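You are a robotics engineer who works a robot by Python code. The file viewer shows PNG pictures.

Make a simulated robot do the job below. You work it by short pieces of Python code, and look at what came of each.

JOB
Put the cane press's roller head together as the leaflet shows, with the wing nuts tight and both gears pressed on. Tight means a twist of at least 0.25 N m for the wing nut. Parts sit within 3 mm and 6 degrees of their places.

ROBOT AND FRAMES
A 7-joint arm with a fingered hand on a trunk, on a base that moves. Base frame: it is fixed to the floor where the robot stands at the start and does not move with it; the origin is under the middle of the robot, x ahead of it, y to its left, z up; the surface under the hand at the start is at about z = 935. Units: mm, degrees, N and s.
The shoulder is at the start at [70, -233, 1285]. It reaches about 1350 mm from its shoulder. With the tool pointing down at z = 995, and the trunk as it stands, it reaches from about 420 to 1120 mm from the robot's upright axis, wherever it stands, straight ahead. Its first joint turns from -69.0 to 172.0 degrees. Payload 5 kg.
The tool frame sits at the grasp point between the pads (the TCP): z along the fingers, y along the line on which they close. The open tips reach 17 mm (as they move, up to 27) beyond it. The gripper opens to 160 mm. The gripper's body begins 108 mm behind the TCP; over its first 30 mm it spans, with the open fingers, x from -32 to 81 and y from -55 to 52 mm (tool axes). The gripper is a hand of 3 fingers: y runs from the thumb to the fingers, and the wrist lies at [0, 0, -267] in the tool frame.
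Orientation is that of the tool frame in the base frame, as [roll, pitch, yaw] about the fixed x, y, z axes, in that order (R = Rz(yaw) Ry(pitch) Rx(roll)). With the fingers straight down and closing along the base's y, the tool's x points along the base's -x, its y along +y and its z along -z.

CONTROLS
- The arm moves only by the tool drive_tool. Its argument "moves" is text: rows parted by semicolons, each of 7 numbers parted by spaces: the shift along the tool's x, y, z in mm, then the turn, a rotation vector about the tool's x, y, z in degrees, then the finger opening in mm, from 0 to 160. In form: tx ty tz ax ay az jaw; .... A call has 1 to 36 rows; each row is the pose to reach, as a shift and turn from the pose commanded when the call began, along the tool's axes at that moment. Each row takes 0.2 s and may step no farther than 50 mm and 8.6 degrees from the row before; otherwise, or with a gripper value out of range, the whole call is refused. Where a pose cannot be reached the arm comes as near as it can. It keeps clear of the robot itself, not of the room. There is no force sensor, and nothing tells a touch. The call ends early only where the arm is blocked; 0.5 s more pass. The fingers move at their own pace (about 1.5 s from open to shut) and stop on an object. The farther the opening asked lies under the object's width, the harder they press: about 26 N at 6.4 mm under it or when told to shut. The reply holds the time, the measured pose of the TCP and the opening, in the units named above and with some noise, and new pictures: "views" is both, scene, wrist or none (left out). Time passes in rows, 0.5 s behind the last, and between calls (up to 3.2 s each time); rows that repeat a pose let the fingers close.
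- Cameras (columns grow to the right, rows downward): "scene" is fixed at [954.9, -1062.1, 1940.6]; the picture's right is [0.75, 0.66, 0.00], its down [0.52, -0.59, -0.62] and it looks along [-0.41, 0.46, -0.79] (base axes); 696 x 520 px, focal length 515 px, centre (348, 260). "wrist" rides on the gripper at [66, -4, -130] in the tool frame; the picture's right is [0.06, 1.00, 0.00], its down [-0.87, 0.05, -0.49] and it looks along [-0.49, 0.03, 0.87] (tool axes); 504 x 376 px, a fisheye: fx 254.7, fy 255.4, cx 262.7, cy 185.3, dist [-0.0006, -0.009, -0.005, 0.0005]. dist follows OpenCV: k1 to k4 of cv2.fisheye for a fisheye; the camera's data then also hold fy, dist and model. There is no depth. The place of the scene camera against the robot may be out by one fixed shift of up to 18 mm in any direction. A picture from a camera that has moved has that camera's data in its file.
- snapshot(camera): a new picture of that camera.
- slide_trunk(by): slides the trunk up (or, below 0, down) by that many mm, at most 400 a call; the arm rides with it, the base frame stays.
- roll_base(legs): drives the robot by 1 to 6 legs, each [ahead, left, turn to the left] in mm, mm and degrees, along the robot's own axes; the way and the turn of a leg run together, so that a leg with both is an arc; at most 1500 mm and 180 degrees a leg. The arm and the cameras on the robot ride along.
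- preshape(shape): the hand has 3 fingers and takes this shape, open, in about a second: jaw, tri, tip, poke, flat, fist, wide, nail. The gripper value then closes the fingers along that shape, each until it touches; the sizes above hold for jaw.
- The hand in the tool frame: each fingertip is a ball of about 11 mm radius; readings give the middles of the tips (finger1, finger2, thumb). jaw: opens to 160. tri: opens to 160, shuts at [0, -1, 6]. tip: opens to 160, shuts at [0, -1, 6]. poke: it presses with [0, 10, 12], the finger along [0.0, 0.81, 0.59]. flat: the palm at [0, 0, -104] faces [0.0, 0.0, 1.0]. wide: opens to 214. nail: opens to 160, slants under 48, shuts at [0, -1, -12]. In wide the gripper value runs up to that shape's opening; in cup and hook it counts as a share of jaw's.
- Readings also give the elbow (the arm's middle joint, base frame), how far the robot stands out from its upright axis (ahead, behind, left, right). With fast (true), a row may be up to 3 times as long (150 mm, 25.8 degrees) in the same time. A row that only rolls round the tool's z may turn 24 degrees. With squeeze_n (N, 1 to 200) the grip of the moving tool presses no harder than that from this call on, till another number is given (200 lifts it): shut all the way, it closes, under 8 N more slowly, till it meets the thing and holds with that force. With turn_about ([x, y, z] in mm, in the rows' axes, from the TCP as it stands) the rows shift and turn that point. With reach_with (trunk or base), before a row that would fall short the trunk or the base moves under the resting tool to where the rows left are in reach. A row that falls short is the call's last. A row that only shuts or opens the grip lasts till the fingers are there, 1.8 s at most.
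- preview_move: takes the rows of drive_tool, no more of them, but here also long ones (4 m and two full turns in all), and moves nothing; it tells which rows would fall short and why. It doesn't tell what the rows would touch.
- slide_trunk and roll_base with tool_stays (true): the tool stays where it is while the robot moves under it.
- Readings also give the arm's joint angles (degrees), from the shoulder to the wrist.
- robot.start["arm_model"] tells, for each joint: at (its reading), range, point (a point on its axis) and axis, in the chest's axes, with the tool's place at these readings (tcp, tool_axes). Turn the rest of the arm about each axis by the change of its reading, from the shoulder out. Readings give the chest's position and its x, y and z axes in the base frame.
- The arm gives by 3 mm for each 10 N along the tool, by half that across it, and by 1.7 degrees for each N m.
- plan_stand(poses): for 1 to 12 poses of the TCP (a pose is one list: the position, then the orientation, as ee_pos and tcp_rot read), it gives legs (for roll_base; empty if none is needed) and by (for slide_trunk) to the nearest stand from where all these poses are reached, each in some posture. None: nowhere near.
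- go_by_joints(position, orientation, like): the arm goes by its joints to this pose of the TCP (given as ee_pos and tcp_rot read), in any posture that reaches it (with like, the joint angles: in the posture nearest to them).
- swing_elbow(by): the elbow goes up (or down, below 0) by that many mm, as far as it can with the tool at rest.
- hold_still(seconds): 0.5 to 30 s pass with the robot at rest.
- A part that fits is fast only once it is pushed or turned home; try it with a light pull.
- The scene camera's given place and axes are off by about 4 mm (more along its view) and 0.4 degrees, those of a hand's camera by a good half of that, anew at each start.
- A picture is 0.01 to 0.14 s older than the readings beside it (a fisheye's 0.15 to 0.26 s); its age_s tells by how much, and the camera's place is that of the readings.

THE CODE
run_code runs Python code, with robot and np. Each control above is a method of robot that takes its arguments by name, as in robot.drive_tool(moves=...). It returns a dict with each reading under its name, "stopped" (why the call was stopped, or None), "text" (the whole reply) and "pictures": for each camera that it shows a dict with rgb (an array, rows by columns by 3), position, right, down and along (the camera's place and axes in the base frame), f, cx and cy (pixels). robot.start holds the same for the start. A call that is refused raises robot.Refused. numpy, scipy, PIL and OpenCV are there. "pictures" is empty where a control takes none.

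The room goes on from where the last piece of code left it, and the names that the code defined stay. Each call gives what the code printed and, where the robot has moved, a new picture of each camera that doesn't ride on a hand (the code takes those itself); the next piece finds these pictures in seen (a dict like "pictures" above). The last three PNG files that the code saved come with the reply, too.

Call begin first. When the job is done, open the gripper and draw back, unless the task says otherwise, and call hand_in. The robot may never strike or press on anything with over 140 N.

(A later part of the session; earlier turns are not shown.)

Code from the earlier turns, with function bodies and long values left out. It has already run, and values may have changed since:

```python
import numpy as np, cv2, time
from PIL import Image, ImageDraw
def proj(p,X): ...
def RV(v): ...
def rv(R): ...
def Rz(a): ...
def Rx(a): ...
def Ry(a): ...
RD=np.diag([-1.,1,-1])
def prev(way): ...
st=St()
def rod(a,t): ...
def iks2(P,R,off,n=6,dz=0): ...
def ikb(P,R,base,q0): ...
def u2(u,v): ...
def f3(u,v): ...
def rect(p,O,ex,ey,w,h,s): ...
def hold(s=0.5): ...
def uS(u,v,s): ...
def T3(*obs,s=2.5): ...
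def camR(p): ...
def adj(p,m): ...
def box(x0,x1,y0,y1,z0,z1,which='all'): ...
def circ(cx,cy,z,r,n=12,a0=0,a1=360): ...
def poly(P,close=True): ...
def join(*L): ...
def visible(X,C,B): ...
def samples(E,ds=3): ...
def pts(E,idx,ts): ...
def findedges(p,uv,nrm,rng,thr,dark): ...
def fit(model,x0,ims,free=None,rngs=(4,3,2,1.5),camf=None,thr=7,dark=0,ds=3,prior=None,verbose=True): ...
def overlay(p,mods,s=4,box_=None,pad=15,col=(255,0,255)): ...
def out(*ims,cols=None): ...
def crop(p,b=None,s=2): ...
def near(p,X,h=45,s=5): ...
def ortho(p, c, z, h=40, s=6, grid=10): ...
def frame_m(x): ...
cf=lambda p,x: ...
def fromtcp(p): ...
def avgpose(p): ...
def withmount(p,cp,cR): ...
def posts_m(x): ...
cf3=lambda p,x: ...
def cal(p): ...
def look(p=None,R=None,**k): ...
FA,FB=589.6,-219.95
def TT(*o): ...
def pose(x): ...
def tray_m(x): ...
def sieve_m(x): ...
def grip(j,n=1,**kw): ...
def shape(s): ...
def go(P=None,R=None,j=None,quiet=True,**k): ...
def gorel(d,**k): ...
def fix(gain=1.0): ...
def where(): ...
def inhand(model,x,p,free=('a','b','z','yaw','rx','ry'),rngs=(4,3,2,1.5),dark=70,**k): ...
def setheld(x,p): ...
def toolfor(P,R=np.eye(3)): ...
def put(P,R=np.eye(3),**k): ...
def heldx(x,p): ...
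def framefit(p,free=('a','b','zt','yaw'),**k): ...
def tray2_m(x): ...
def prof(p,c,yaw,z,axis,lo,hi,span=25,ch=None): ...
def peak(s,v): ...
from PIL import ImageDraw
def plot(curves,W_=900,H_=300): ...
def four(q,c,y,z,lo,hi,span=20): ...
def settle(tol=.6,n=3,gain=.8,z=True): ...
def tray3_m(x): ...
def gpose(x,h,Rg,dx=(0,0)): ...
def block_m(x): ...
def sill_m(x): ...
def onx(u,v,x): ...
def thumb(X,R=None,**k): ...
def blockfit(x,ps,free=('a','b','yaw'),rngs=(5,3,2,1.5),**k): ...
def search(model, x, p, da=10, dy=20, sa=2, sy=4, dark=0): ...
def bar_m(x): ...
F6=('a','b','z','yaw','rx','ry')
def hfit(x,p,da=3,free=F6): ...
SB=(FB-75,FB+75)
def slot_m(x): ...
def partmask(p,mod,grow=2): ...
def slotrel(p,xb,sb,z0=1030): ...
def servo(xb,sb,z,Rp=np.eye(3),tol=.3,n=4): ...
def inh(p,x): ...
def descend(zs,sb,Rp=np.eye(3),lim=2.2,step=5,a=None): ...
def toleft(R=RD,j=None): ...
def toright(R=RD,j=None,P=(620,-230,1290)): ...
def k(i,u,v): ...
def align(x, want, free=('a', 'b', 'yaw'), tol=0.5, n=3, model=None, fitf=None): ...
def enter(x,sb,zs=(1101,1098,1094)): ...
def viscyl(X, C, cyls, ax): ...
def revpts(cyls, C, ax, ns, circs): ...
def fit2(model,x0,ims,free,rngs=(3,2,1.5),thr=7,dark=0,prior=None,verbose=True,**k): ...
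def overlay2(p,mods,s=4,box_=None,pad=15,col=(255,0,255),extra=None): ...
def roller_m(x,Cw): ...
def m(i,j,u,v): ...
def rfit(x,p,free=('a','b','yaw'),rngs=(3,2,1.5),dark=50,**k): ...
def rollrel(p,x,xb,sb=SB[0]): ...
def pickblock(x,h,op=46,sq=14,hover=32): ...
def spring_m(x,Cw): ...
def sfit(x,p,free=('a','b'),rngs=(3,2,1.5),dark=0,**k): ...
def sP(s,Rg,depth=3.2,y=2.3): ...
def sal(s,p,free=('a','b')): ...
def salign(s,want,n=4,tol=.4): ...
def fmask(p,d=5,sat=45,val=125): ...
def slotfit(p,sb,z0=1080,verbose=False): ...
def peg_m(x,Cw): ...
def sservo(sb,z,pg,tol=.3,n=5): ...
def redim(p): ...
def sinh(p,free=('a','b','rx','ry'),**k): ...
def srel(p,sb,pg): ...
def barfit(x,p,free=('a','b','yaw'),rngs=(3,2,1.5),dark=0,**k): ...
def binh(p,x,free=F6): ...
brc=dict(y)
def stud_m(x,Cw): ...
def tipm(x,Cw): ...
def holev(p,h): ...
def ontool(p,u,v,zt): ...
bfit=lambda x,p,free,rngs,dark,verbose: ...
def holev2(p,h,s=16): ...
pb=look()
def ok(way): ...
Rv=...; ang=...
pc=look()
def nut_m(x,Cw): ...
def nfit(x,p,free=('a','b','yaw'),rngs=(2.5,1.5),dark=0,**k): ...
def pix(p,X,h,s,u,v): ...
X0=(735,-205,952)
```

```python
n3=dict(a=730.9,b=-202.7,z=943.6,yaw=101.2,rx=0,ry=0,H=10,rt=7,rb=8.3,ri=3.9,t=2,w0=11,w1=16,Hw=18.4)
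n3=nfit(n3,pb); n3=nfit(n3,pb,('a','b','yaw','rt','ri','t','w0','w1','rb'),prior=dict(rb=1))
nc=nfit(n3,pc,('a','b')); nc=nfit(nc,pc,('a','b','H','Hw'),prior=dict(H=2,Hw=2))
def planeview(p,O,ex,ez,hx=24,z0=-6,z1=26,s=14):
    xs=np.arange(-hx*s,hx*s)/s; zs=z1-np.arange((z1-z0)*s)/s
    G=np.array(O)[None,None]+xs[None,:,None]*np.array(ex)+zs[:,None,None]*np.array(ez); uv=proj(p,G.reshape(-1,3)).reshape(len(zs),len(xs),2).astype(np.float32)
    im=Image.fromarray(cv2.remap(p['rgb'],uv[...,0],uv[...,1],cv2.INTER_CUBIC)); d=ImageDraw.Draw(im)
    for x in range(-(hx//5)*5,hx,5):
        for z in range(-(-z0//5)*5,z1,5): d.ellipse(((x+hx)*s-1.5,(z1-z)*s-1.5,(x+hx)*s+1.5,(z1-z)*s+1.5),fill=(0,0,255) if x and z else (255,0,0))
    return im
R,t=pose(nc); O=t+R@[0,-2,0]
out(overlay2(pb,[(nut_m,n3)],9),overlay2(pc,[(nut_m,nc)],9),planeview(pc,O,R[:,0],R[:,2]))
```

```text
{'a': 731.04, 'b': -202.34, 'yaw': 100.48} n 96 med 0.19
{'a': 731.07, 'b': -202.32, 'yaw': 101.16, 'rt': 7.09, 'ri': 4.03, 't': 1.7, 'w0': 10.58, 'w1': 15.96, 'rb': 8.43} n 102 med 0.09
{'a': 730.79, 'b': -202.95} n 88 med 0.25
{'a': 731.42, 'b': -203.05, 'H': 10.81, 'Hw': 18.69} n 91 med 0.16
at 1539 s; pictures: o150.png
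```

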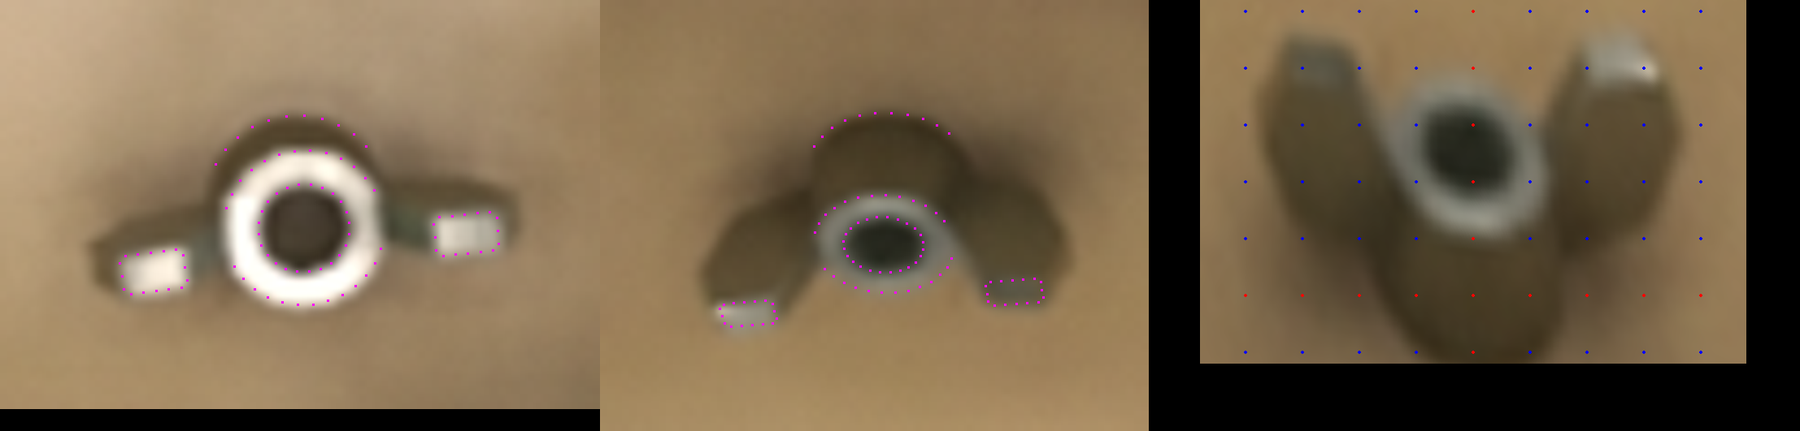

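```python
n3=dict(n3,H=10.7,Hw=18.7); nutc=dict(n3)
go((770,-212,1080),Rz(179)@RD); go((780,-230,1080),Rz(90)@RD); go((780,-220,1080),RD)
def nP(n,Rg,y=2.3): return np.array([n['a'],n['b'],942.0])-Rg@[0,y,0]
Rt=Rz(n3['yaw']-180)@Rx(2.3)@RD; P=nP(n3,Rt)
print(ok([(np.array([770,-210,1080.]),Rt,17),(P+[10,0,45],Rt,17),(P,Rt,17)]))
go((770,-210,1080),Rt,17); go(P+[8,0,60],step=25); go(P+[0,0,30],step=15); p=settle(.8,3); print(st.r['joint angles'],st.r['fingertips'])
y=nfit(n3,fmask(p))
out(p['rgb'],overlay2(p,[(nut_m,y)],8))
```

```text
True
settled 2 at [ 728.63 -203.04  971.82] dev [-0.19 -0.28 -0.08] rdev [ 0.07  0.04 -0.17] off [0.84 1.19 2.03] open 17.8
[17.0, 101.1, -60.8, 96.4, -43.7, 5.0, 112.2] [[14.9, 18.5, -11.8], [-15.3, 18.8, -12.5], [0.1, -21.4, -14.0]]
{'a': 731.69, 'b': -202.18, 'yaw': 102.25} n 92 med 0.15
at 1554 s; pictures: scene, o151.png
```

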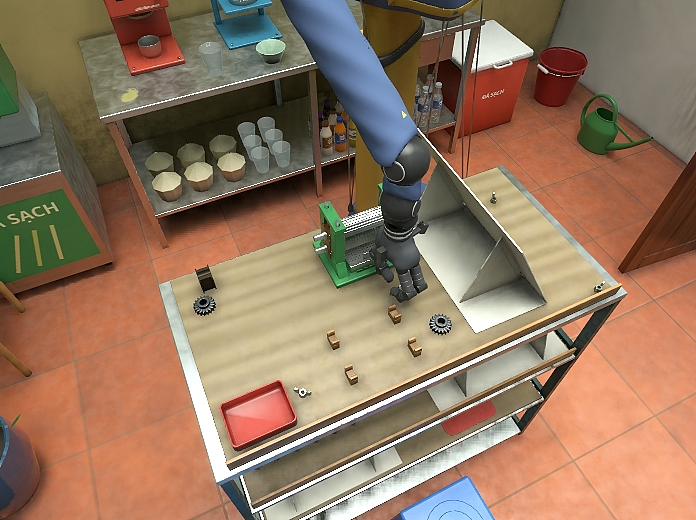

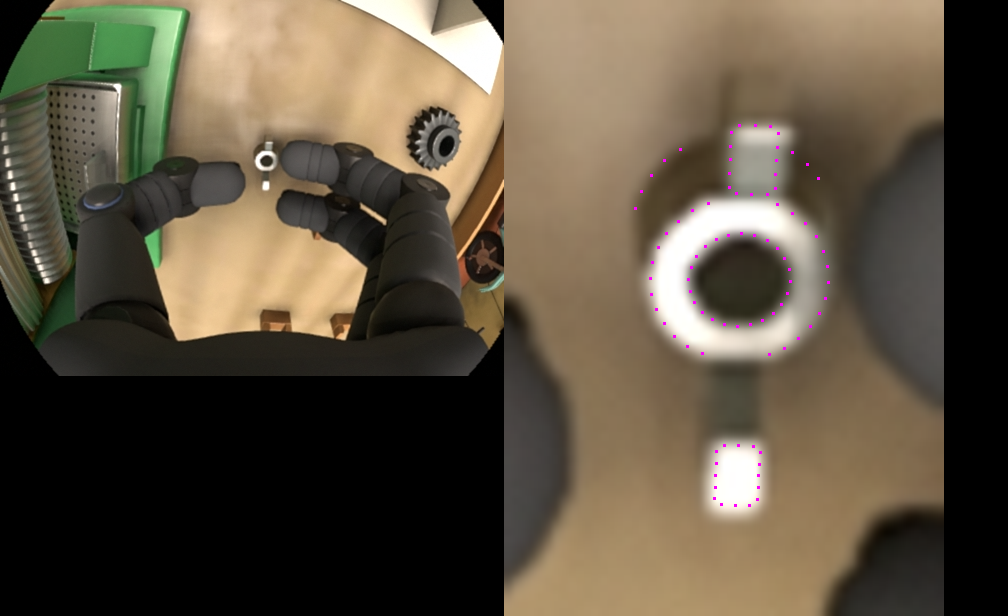

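```python
nfit_=lambda x,p,free,rngs,dark,verbose: nfit(x,fmask(p,3),free,verbose=verbose)
y['yaw']=101.4; Rt=Rz(y['yaw']-180)@Rx(2.3)@RD; P=nP(y,Rt)
go(P+[0,0,20],Rt,step=10); p,y=align(y,(0,1.6),free=('a','b'),fitf=nfit_); pa=p
for dz in (10,4,1,-.5,-2):
    go(P+[0,0,dz],step=5); p=where()
    if p['T'][0][2]-st.gp[2]>1.8: break
y=nfit(y,fmask(p,3),('a','b','yaw')); tt,tR=p['T']; print(tR.T@(pose(y)[1]-tt))
out(pa['rgb'],p['rgb'],overlay2(p,[(nut_m,y)],7))
```

```text
part in tool [ 0.95  1.09 18.73] dz 0.37
part in tool [ 0.17  2.01 18.64] dz 0.24
at [ 728.58 -202.37  953.25] dev [-0.86  0.26  1.34] rdev [0.08 0.15 0.18] open 17.8 q [16, 100, -61, 95, -43, 4, 111]
at [ 729.32 -203.36  945.9 ] dev [-0.12 -0.73 -0.01] rdev [0.06 0.16 0.09] open 17.8 q [16, 99, -61, 95, -43, 4, 111]
at [ 727.8  -201.66  942.99] dev [-1.63  0.97  0.09] rdev [0.09 0.14 0.12] open 17.8 q [16, 99, -61, 94, -43, 4, 111]
at [ 727.48 -201.61  942.59] dev [-1.95  1.02  1.18] rdev [0.06 0.28 0.08] open 17.3 q [16, 99, -61, 94, -43, 4, 111]
at [ 728.08 -202.37  942.59] dev [-1.35  0.26  2.68] rdev [0.1  0.4  0.01] open 17.6 q [16, 98, -61, 94, -43, 4, 111]
{'a': 730.99, 'b': -201.38, 'yaw': 100.02} n 93 med 0.17
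[ 0.4   3.08 -0.91]
at 1562 s; pictures: scene, o152.png
```

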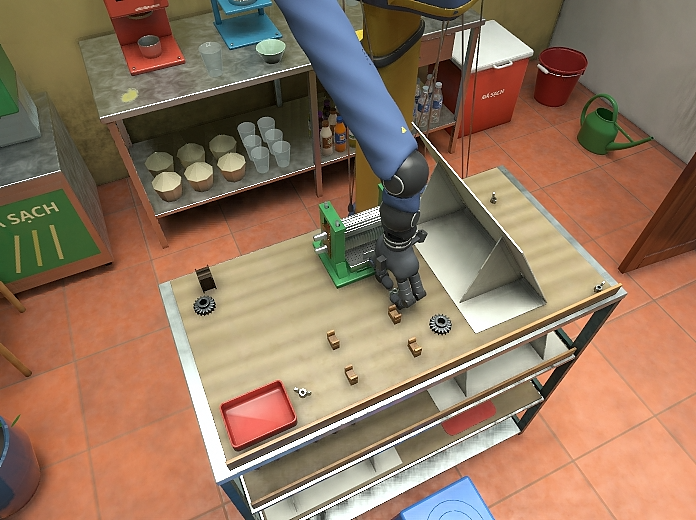

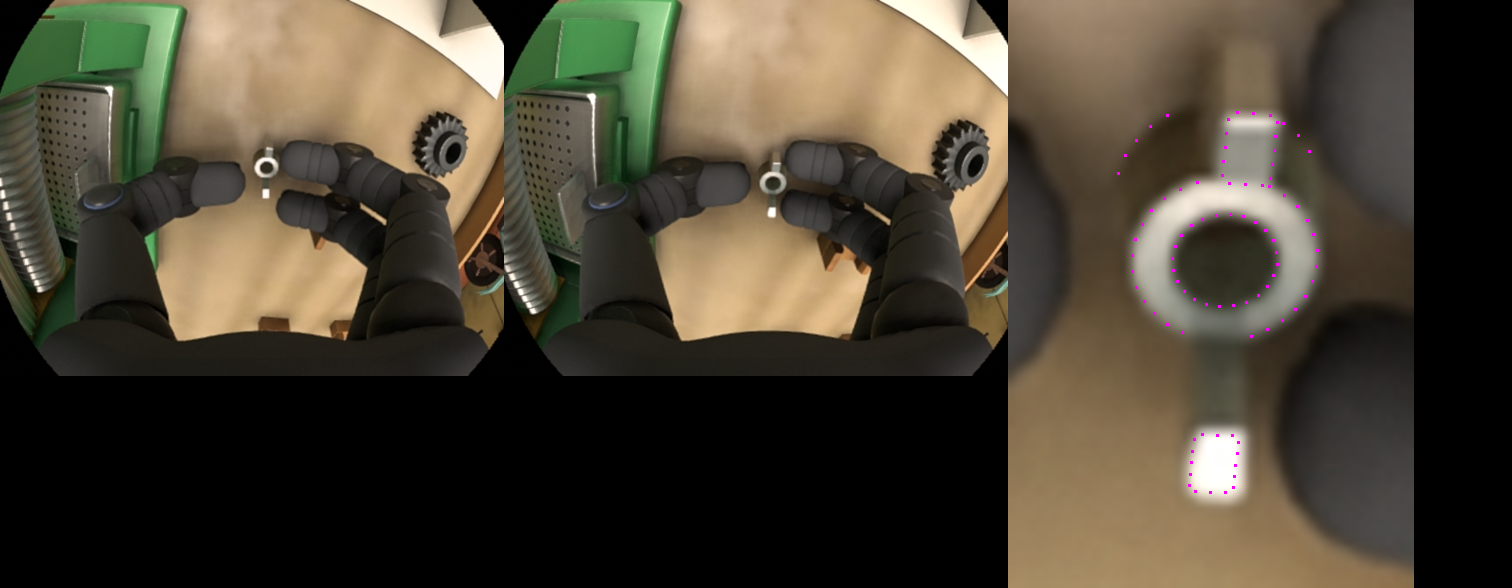

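```python
def ninh(p,x=None,free=F6,**k):
    y=nfit(heldx(nutc,p) if x is None else x,fmask(p,3),free,verbose=False,**k); R,t=pose(y); tt,tR=p['T']
    print('   in tool',tR.T@(t-tt),'rot',rv((tR.T@R)@RD.T),'open',st.open,'| pose',{k:round(float(y[k]),2) for k in F6}); return y
go(P+[0,0,-.3],step=4)
grip(0,squeeze_n=6); hold(1); p1=where(); y['yaw']-=180; h1=ninh(p1,y,prior=dict(z=.3))
setheld(h1,p1); gorel((0,0,9),step=3); p2=where(); h2=ninh(p2,prior=dict(z=1)); hold(5); p3=look(); h3=ninh(p3,prior=dict(z=1)); print(st.r['fingertips'])
out(*[overlay2(q,[(nut_m,h)],7) for q,h in ((p1,h1),(p2,h2),(p3,h3))])
```

```text
open 7.8 tips [[15.1, 11.8, -11.4], [-14.2, 13.9, -11.9], [-0.2, -16.1, -14.9]]
at [ 728.28 -202.03  942.16] dev [-1.15  0.61  0.55] rdev [0.05 0.16 0.08] open 7.3 q [16, 99, -61, 94, -43, 4, 111]
   in tool [ 0.29  0.66 -1.46] rot [ 4.48 -1.71  0.91] open 7.3 | pose {'a': 728.81, 'b': -201.63, 'z': 943.64, 'yaw': -79.46, 'rx': -2.31, 'ry': -1.63}
held at [ 0.29  0.66 -1.46] [ 175.54    1.74 -179.16]
at [ 728.36 -201.5   951.76] dev [-1.07  1.13  1.15] rdev [0.06 0.14 0.02] open 6.5 q [16, 100, -61, 95, -43, 4, 111]
   in tool [ 0.74  1.17 -1.36] rot [-0.2   0.04  1.47] open 6.5 | pose {'a': 729.32, 'b': -200.56, 'z': 953.16, 'yaw': -80.05, 'rx': 2.37, 'ry': 0.18}
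   in tool [ 0.72  1.53 -1.14] rot [-0.58 -1.66  1.31] open 4.6 | pose {'a': 729.69, 'b': -200.5, 'z': 952.96, 'yaw': -79.92, 'rx': 2.77, 'ry': -1.52}
[[14.9, 12.4, -10.5], [-15.5, 13.7, -12.5], [0.1, -14.5, -12.4]]
at 1572 s; pictures: scene, o153.png
```

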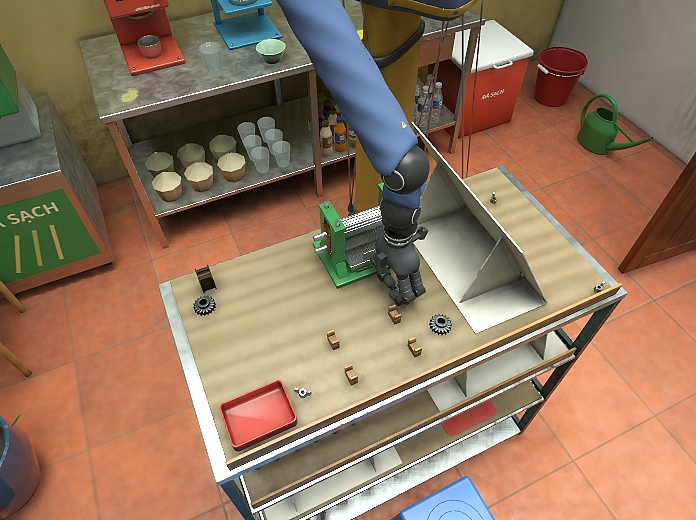

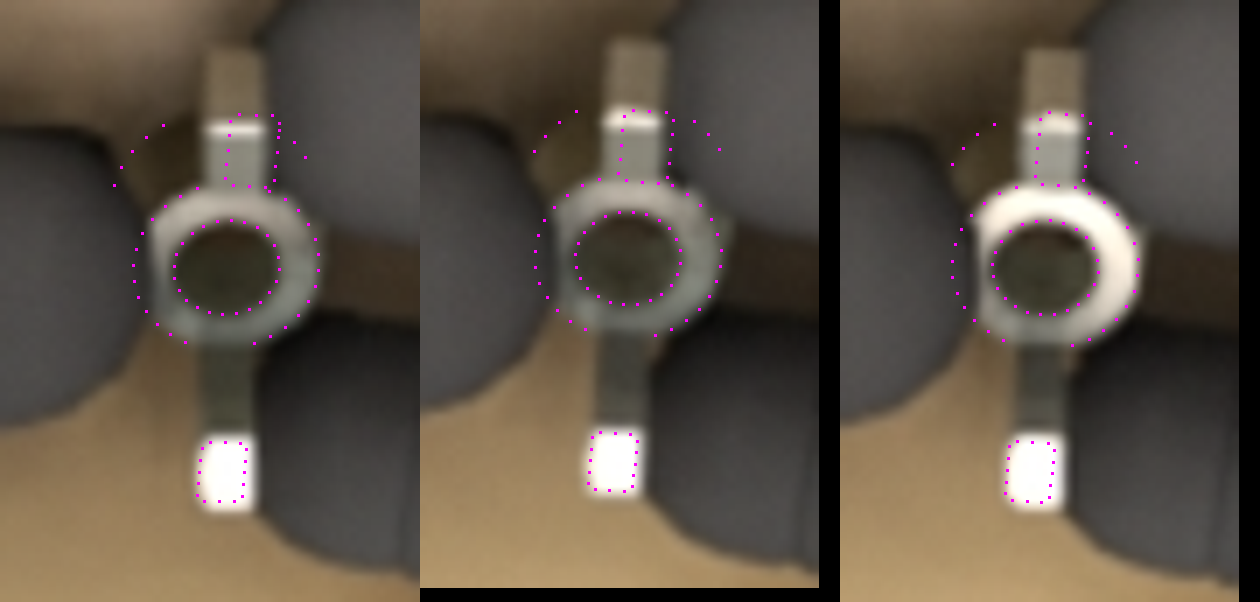

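```python
gorel((0,0,-6),step=3); ps=[]
for i in range(3):
    p=look(); ps.append(p); print(st.open,st.r['fingertips']); hold(4)
bx=(235,140,300,225)
out(*[crop(q,bx,6) for q in [p1,p3]+ps])
```

```text
4.6 [[14.9, 12.4, -10.5], [-15.5, 13.7, -12.5], [0.1, -14.5, -12.4]]
5.1 [[15.1, 12.0, -11.7], [-15.5, 12.3, -12.0], [0.2, -14.8, -13.7]]
5.1 [[15.1, 12.0, -11.7], [-15.5, 12.3, -12.0], [0.1, -15.1, -13.3]]
at 1586 s; pictures: scene, o154.png
```

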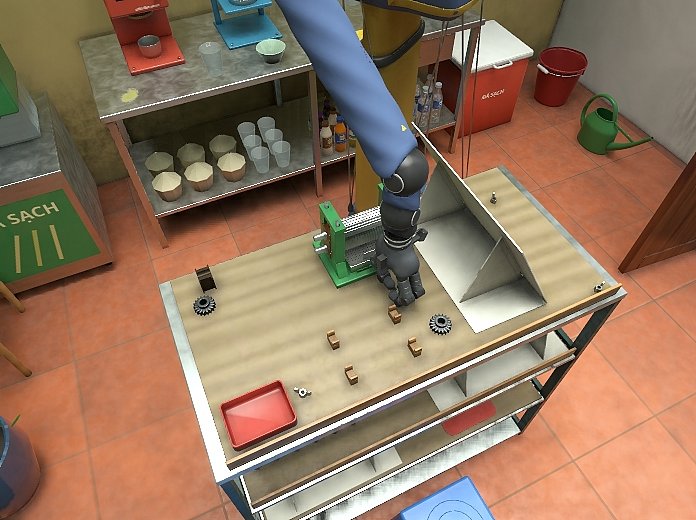

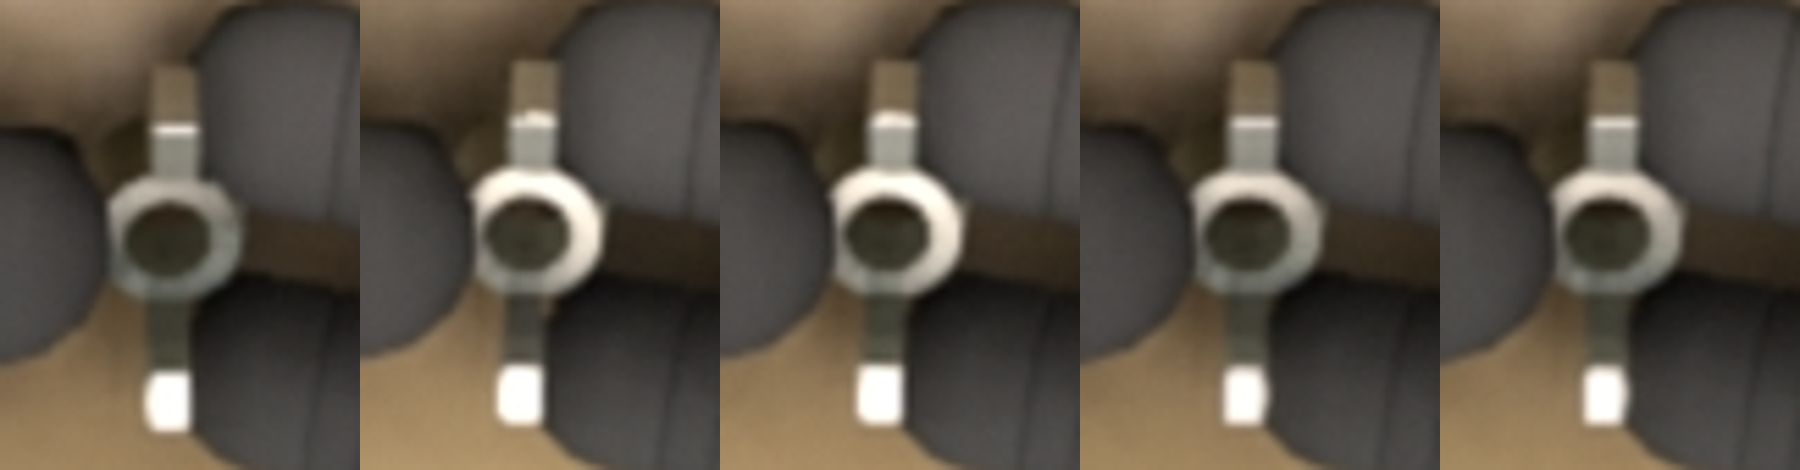

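```python
def nut_m(x,Cw):
    R,t=pose(x);C=R.T@(Cw-t);H,rt,rb,ri,w=x['H'],x['rt'],x['rb'],x['ri'],x['t'];held=x.get('held',0)
    X=[];T=[];V=[]
    def ring(r,z,n,vf):
        th=np.arange(n)*2*np.pi/n;e=np.stack([np.cos(th),np.sin(th),0*th],1);X.append(r*e+[0,0,z]);T.append(np.stack([-np.sin(th),np.cos(th),0*th],1));V.append(vf(e))
    cd=C[:2]/np.linalg.norm(C[:2])
    ring(rt,H,32,lambda e:(np.abs(e[:,1])>.3)&((not held)|(e[:,1]>-.6))); ring(ri,H,32,lambda e:np.ones(len(e),bool)); ring(rb,0,32,lambda e:(e[:,:2]@cd>.3)&(np.abs(e[:,1])>.4)&(not held))
    def seg(a,b,n,v=True):
        a,b=np.array(a,float),np.array(b,float);s=(np.arange(n)+.5)/n;X.append(a+s[:,None]*(b-a));T.append(np.tile((b-a)/np.linalg.norm(b-a),(n,1)));V.append(np.full(n,v))
    for s in(-1,1):
        for q in(-1,1):
            seg((s*x['w0'],q*w,x['Hw']),(s*x['w1'],q*w,x['Hw']),8)
            seg((s*x['w1'],q*w,x['Hw']),(s*18.3,q*w,14),6,s*cd[0]>.9)
            seg((s*x['w0'],q*w,x['Hw']),(s*7.3,q*w,11.5),6,s*cd[0]<-.9)
        for u in('w0','w1'): seg((s*x[u],-w,x['Hw']),(s*x[u],w,x['Hw']),3,s*cd[0]<.9)
    X=np.vstack(X);T=np.vstack(T);V=np.concatenate(V)
    return X@R.T+t,T@R.T,lambda: V
nutc.update(t=1.9,held=1)
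def ninh(p,x=None,free=F6,verbose=True,**k):
    x=heldx(nutc,p) if x is None else x
    y=nfit(x,p,free,rngs=(2,1.5,1.2),verbose=False,**k); R,t=pose(y); tt,tR=p['T']
    if verbose: print('   in tool',tR.T@(t-tt),'rot',rv((tR.T@R)@RD.T),'open',st.open,'| pose',{k:round(float(y[k]),2) for k in F6})
    return y
y0=ninh(pa,dict(nutc,a=731.5,b=-202,z=943.6,yaw=-78.6,rx=0,ry=0),prior=dict(z=.3))
st.hR=Rx(-3)@RD; st.hp=np.array([.5,1.5,-1.4])
hs=[ninh(q,prior=dict(z=.5)) for q in [p1,p3]+ps]
out(overlay2(pa,[(nut_m,y0)],7),*[overlay2(q,[(nut_m,h)],7) for q,h in zip([p1,ps[0],ps[2]],[hs[0],hs[2],hs[4]])])
```

```text
in tool [ 0.2   1.94 18.6 ] rot [2.61 0.07 0.42] open 5.0 | pose {'a': 731.0, 'b': -201.39, 'z': 943.63, 'yaw': -78.92, 'rx': -0.42, 'ry': 0.19}
   in tool [ 2.88  0.82 -5.16] rot [ 2.11  1.54 -2.79] open 5.0 | pose {'a': 728.32, 'b': -199.09, 'z': 947.35, 'yaw': -75.71, 'rx': 0.08, 'ry': 1.57}
   in tool [ 2.67  1.52 -3.86] rot [-1.44  0.86 -1.65] open 5.0 | pose {'a': 729.19, 'b': -198.62, 'z': 955.67, 'yaw': -76.91, 'rx': 3.62, 'ry': 0.86}
   in tool [ 0.95  1.7  -1.52] rot [-1.63 -1.61 -1.65] open 5.0 | pose {'a': 729.51, 'b': -200.3, 'z': 947.94, 'yaw': -76.94, 'rx': 3.74, 'ry': -1.6}
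   in tool [ 3.79  1.13 -5.13] rot [ 0.29  3.43 -2.35] open 5.0 | pose {'a': 728.29, 'b': -197.59, 'z': 951.53, 'yaw': -76.14, 'rx': 1.92, 'ry': 3.43}
   in tool [ 3.63  1.1  -5.  ] rot [ 0.4   3.02 -2.3 ] open 5.0 | pose {'a': 728.2, 'b': -197.79, 'z': 951.4, 'yaw': -76.2, 'rx': 1.8, 'ry': 3.04}
at 1586 s; pictures: o155.png
```

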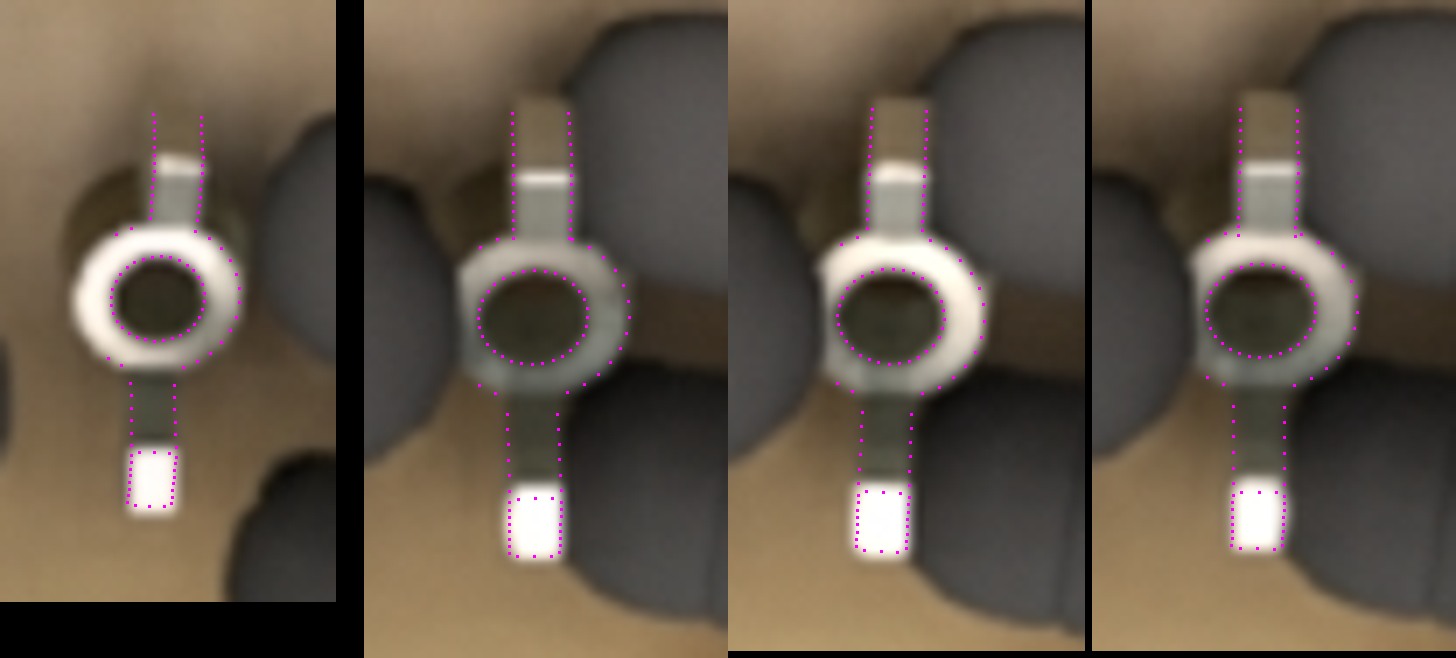

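```python
def setn(p,hp_z=-1.3):
    # in-hand pose with depth and pitch fixed
    y=ninh(p,free=('a','b','yaw','rx')); setheld(y,p); return y
st.hR=RV(np.array([-.4,0,-2.]))@RD; st.hp=np.array([.6,1.4,-1.3]); print(rv(st.hR@RD.T))
for q in ps: ninh(q,free=('a','b','yaw','rx'))
ST={'RF':(FA-30,SB[0]),'RB':(FA+30,SB[0]),'LF':(FA-30,SB[1]),'LB':(FA+30,SB[1])}
gorel((5,0,50),step=12); put((760,-220,1170),Rz(-60),step=30); put((660,-290,1185),Rz(-10),step=30); put((*ST['RF'],1165),step=25); p=settle(.8,3); h=ninh(p,free=('a','b','yaw','rx'))
bR=barfit(dict(brc,a=FA,b=SB[0]+.7,z=1101.3,yaw=0,rx=0,ry=0),p,('a','b','yaw'))
out(p['rgb'],overlay(p,[bar_m(bR)],6),overlay2(p,[(nut_m,h)],7))
```

```text
[-0.4  0.  -2. ]
   in tool [ 1.12  1.72 -1.29] rot [-1.68  0.01 -1.69] open 5.0 | pose {'a': 729.51, 'b': -200.12, 'z': 947.71, 'yaw': -76.87, 'rx': 3.82, 'ry': 0.01}
   in tool [ 1.07  1.43 -1.3 ] rot [-0.07 -0.   -2.15] open 5.0 | pose {'a': 729.26, 'b': -200.16, 'z': 947.71, 'yaw': -76.41, 'rx': 2.21, 'ry': 0.01}
   in tool [ 1.06  1.4  -1.3 ] rot [ 0.03 -0.   -2.12] open 5.0 | pose {'a': 729.14, 'b': -200.21, 'z': 947.7, 'yaw': -76.44, 'rx': 2.11, 'ry': 0.01}
settled 1 at [ 560.16 -295.64 1164.04] dev [0.01 0.74 0.33] rdev [-0.09 -0.23 -0.02] off [ 0.19 -0.42  1.83] open 4.6
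   in tool [ 1.2   1.66 -1.3 ] rot [-1.63  0.03 -2.96] open 4.6 | pose {'a': 559.01, 'b': -293.93, 'z': 1165.33, 'yaw': 0.95, 'rx': 1.13, 'ry': -0.23}
{'a': 591.89, 'b': -294.16, 'yaw': -0.33} n 114 med 0.12
at 1596 s; pictures: scene, o156.png
```

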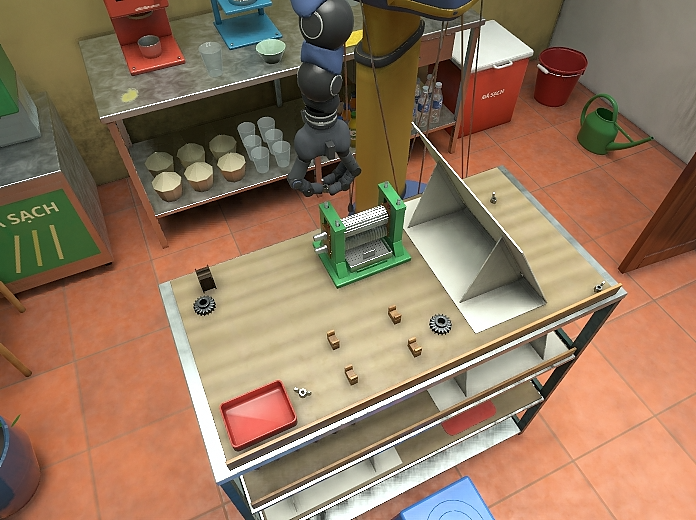

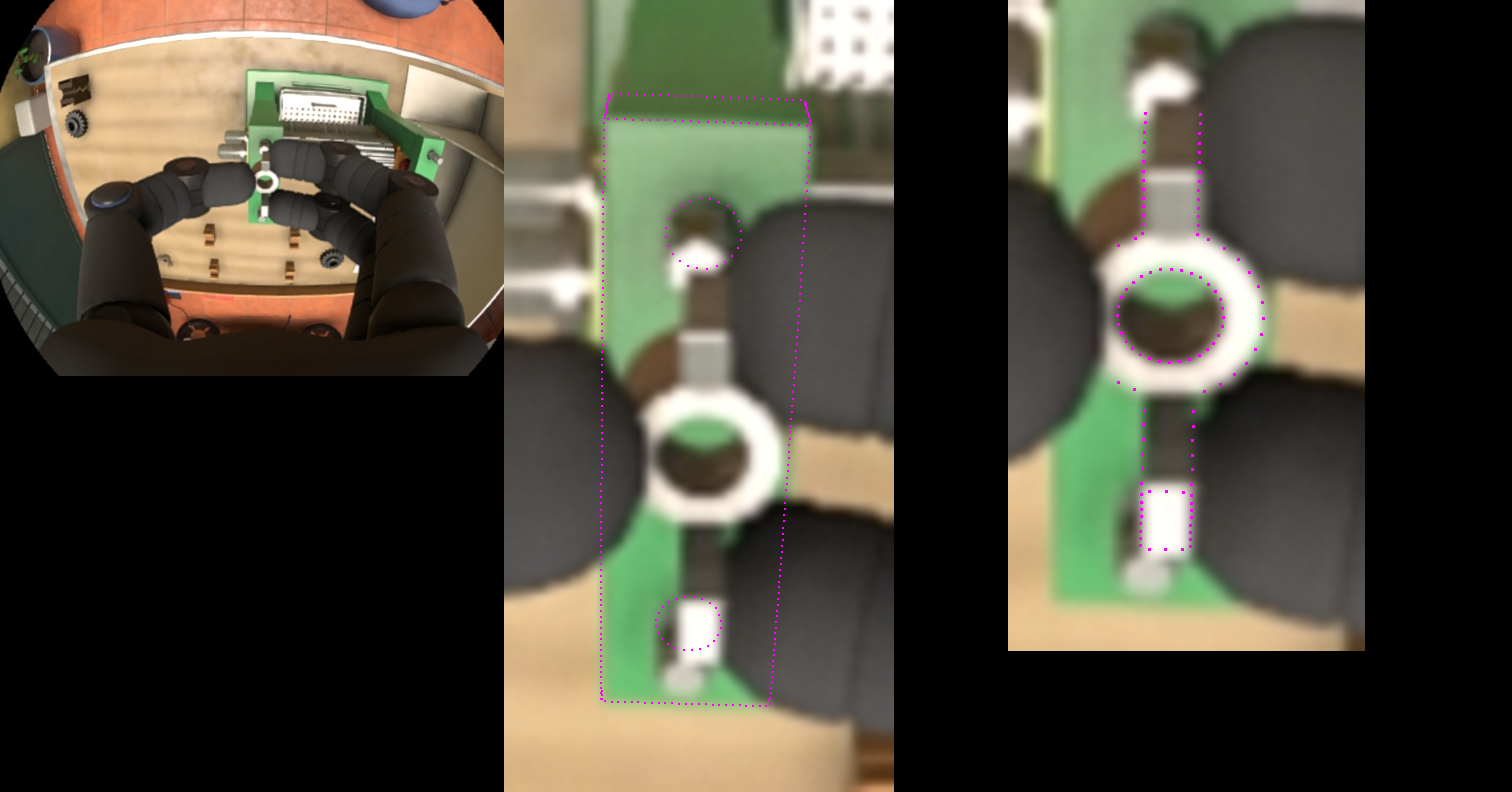

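```python
st.hp=np.array([1.1,1.55,-1.3]); st.hR=RV(np.array([-.9,0,-2.3]))@RD
V=[]
for w in ((FA+5,SB[0],1150),(FA+45,SB[0],1150),(FA-25,SB[0]+40,1160)):
    put(w,step=20); V.append(look())
def nmask(p):
    q=fmask(p); h=heldx(nutc,p); R,t=pose(h); P_=np.array([[x,y,z] for x in(-19,19) for y in(-3,3) for z in(4,19)]+[[9*np.cos(a),9*np.sin(a),z] for a in np.arange(0,6.3,.5) for z in (0,11)])
    uv=proj(p,P_@R.T+t); m=q['mask'].astype(np.uint8); cv2.fillConvexPoly(m,cv2.convexHull(uv.astype(np.int32)),1); q['mask']=m>0; return q
def bfitN(x,p,free=('a','b','yaw'),rngs=(3,2,1.5),**k): return fit(bar_m,x,[nmask(p)],free,rngs=rngs,ds=1.2,**k)
ims=[]
for p in V:
    b=bfitN(dict(bR,a=FA+.8,z=1101.6),p,('a','b','yaw','z'))
    s=fit2(stud_m,dict(a=b['a']-.5,b=b['b']-.7,yaw=0,d=30,r=4,rt=3.3,zt=1126.5,z0=1114,ss=(-1,)),[p],('a','b'),rngs=(2.5,1.5))
    print('   stud-bar',round(s['a']-b['a'],2),round(s['b']-b['b'],2))
    ims+= [overlay(p,[bar_m(b)],4),overlay2(p,[(stud_m,s)],12,pad=10)]
out(*ims)
```

```text
{'a': 591.86, 'b': -294.67, 'yaw': 0.14, 'z': 1103.05} n 179 med 0.25
{'a': 590.97, 'b': -296.07} n 46 med 0.33
   stud-bar -0.89 -1.4
{'a': 591.3, 'b': -293.86, 'yaw': 0.27, 'z': 1102.87} n 216 med 0.4
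{'a': 590.72, 'b': -294.85} n 22 med 0.13
   stud-bar -0.59 -1.0
{'a': 591.04, 'b': -293.62, 'yaw': 0.04, 'z': 1102.47} n 179 med 0.13
{'a': 590.69, 'b': -295.13} n 45 med 0.24
   stud-bar -0.35 -1.5
at 1602 s; pictures: scene, o157.png
```

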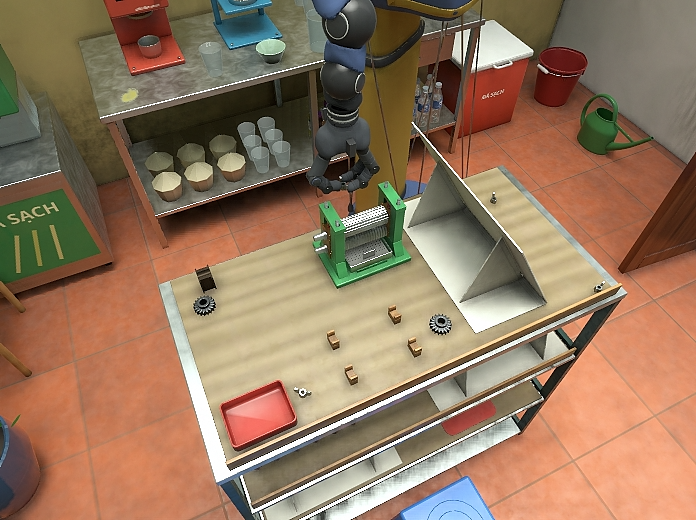

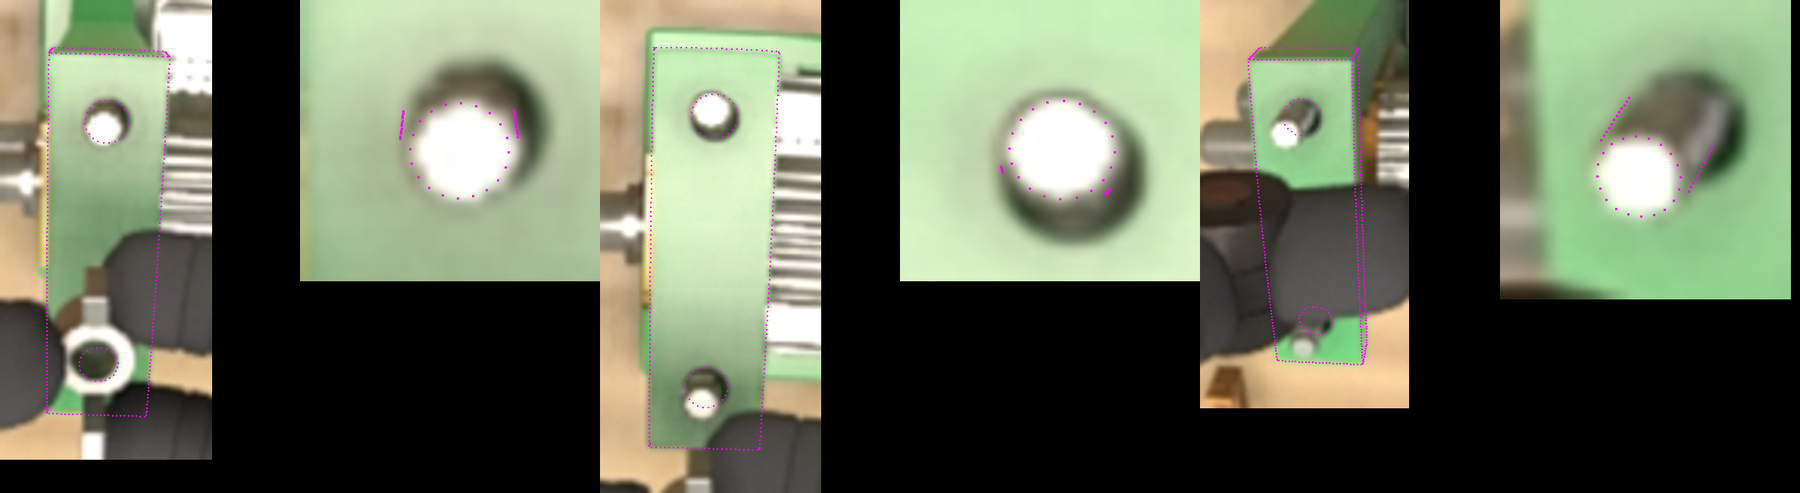

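```python
bR.update(a=591.2,b=-294,z=1102.7,yaw=.1)
def nrel(p,bar,off,verbose=True):
    h=ninh(p,free=('a','b','yaw','rx'),verbose=False,prior=dict(rx=.7)); b=bfitN(bar,p,('a','b'),verbose=False)
    d=np.array([h['a']-b['a']-off[0],h['b']-b['b']-off[1],h['z']])
    if verbose: print('rel',d,'nut',round(h['yaw'],1),round(h['rx'],1),round(h['ry'],1),'bar',round(b['a'],2),round(b['b'],2),'dev',p['T'][0]-st.gp,rv(p['T'][1]@st.gR.T),'open',st.open)
    return d,h,b
def nservo(bar,off,z,yaw,tol=.3,n=5):
    put((bar['a']+off[0],bar['b']+off[1],z),Rz(yaw),step=6)
    for i in range(n):
        p=look(); d,h,b=nrel(p,bar,off)
        if np.abs(d[:2]).max()<tol or i==n-1: break
        st.off[:2]+=d[:2]*.75; go()
    return p,h,b
offRF=(-30.6,-1.15)
put((560.6,-295.2,1150),Rz(30),step=20); p,h,b=nservo(bR,offRF,1132,30)
out(p['rgb'],overlay(p,[bar_m(b)],5),overlay2(p,[(nut_m,h)],7))
```

```text
rel [  -0.23    0.61 1133.72] nut 30.7 0.7 -0.1 bar 591.03 -295.03 dev [-0.33 -0.45  1.72] [ 0.08 -0.04 -0.05] open 4.6
rel [  -0.17    0.56 1133.72] nut 30.9 0.6 -0.1 bar 591.0 -295.04 dev [-0.31 -0.5   1.72] [ 0.08 -0.04 -0.05] open 4.6
rel [   1.26    0.41 1133.02] nut 30.8 0.5 -0.1 bar 590.45 -295.3 dev [ 0.57 -0.88  1.02] [ 0.08 -0.04 -0.05] open 4.6
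rel [  -0.18    0.23 1133.42] nut 31.7 2.6 -0.1 bar 590.58 -294.2 dev [-0.63 -0.06  1.42] [ 0.08 -0.03 -0.01] open 4.1
at 1608 s; pictures: scene, o158.png
```

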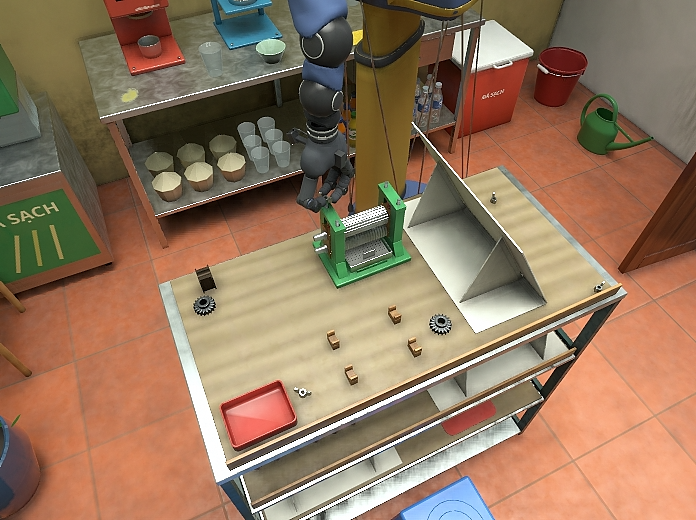

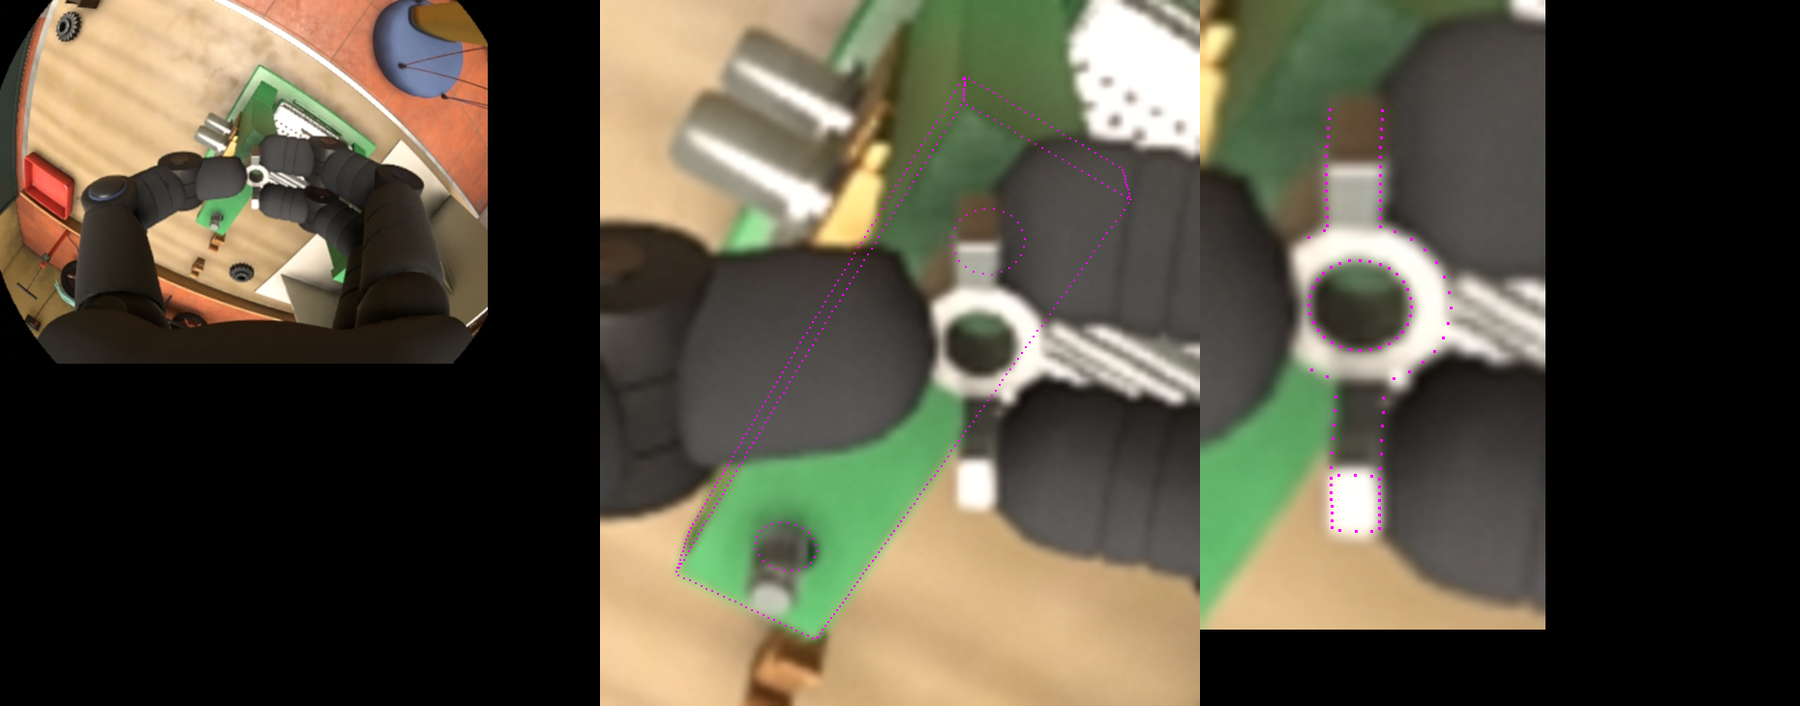

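```python
setheld(dict(h,rx=1.8),p); st.off[2]+=1.2
NX=(560.6,-295.15); ims=[]
for z in (1130,1128,1126.5,1125,1123.5,1122):
    put((*NX,z),Rz(30),step=3); p=look(); d,h,b=nrel(p,bR,offRF); ims.append(crop(p,bx,4))
    if d[2]-z>2.2: print('contact'); break
    st.off[:2]+=.4*d[:2]
out(*ims)
```

```text
held at [ 1.2   1.71 -1.3 ] [-177.36    0.04  176.03]
rel [  -0.44   -0.16 1129.97] nut 30.1 0.5 -0.2 bar 590.72 -293.72 dev [-0.93  0.19 -0.02] [-0.04 -0.22  0.15] open 4.1
rel [   0.21    0.74 1127.09] nut 30.3 3.3 -0.2 bar 589.93 -294.33 dev [-0.86  0.09 -0.91] [-0.02 -0.23  0.16] open 4.8
rel [   0.36    0.32 1125.59] nut 29.3 0.5 -0.2 bar 590.23 -295.3 dev [-0.63 -1.3  -0.9 ] [ 0.01 -0.22  0.17] open 5.7
rel [   0.84    0.14 1123.83] nut 29.2 0.6 -0.2 bar 589.77 -294.22 dev [-0.57 -0.47 -1.16] [ 0.01 -0.2   0.16] open 5.8
rel [   0.24   -0.13 1122.38] nut 28.6 -2.0 -0.2 bar 589.67 -294.32 dev [-1.19 -0.33 -1.12] [-0.04 -0.22  0.19] open 4.6
rel [  -1.82   -0.25 1121.84] nut 28.4 0.1 -0.2 bar 591.79 -294.11 dev [-0.39 -0.59 -0.15] [-0.01 -0.23  0.15] open 4.6
at 1615 s; pictures: scene, o159.png
```

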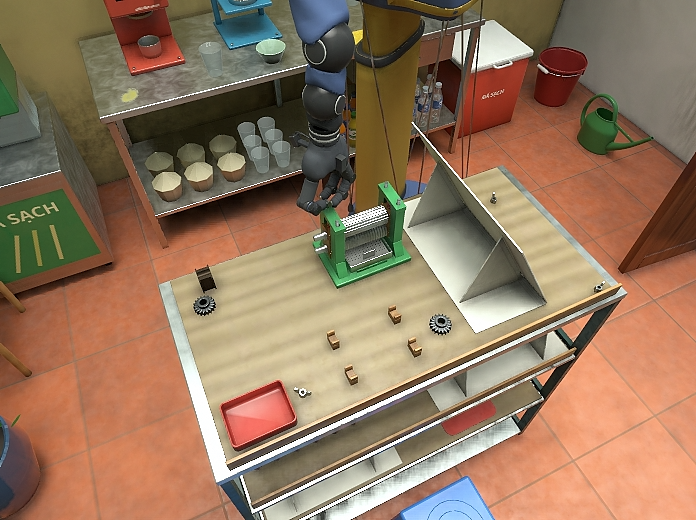

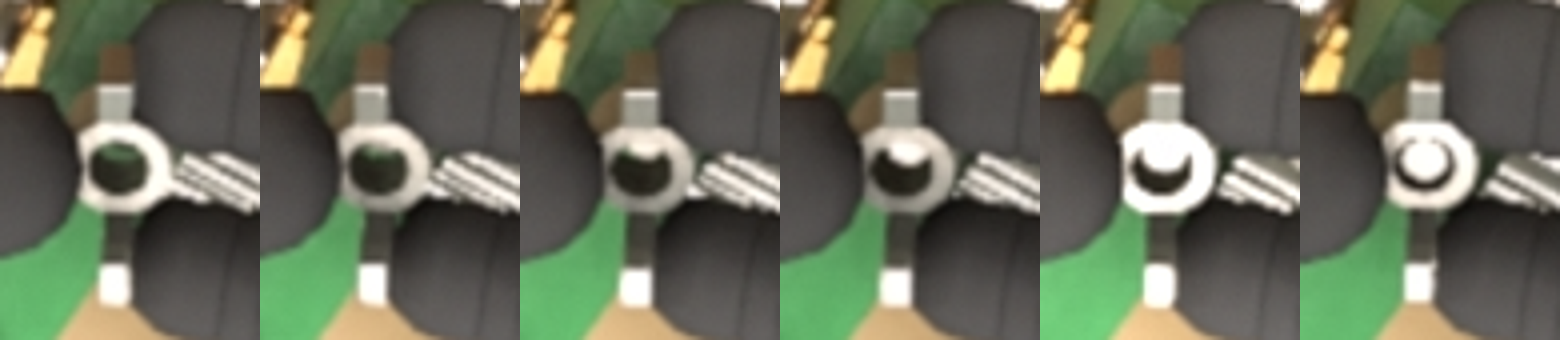

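```python
ims=[crop(p,bx,5)]; st.off[0]+=.5
for z in (1120.5,1119,1117.5,1116):
    put((*NX,z),Rz(30),step=3); p=look(); d,h,b=nrel(p,bR,offRF); ims.append(crop(p,bx,5)); ninh(p,free=('a','b','z','yaw','rx'))
    if d[2]-z>1.6: print('contact'); break
out(*ims)
```

```text
rel [  -1.48   -0.19 1121.34] nut 28.3 -0.3 -0.2 bar 591.77 -294.15 dev [-0.4  -0.56  0.85] [-0.06 -0.26  0.15] open 4.8
   in tool [ 1.73  2.05 -1.61] rot [-2.36  0.09 -2.17] open 4.8 | pose {'a': 559.57, 'b': -295.62, 'z': 1121.62, 'yaw': 28.35, 'rx': -0.46, 'ry': -0.19}
rel [  -0.76    0.12 1120.15] nut 28.6 0.1 -0.2 bar 590.78 -294.4 dev [-0.93 -0.64  1.16] [-0.03 -0.27  0.17] open 5.5
   in tool [ 3.26  1.91 -4.59] rot [-2.66  0.09 -2.38] open 5.5 | pose {'a': 557.63, 'b': -296.39, 'z': 1123.42, 'yaw': 28.58, 'rx': -0.14, 'ry': -0.22}
rel [  -0.73    0.25 1119.7 ] nut 29.0 0.3 -0.2 bar 590.94 -294.25 dev [-1.11 -0.49  2.21] [-0.07 -0.29  0.18] open 5.9
   in tool [ 2.87  1.86 -4.71] rot [-2.99  0.09 -2.68] open 5.9 | pose {'a': 557.82, 'b': -296.11, 'z': 1123.09, 'yaw': 28.89, 'rx': 0.14, 'ry': -0.21}
contact
at 1618 s; pictures: scene, o160.png
```

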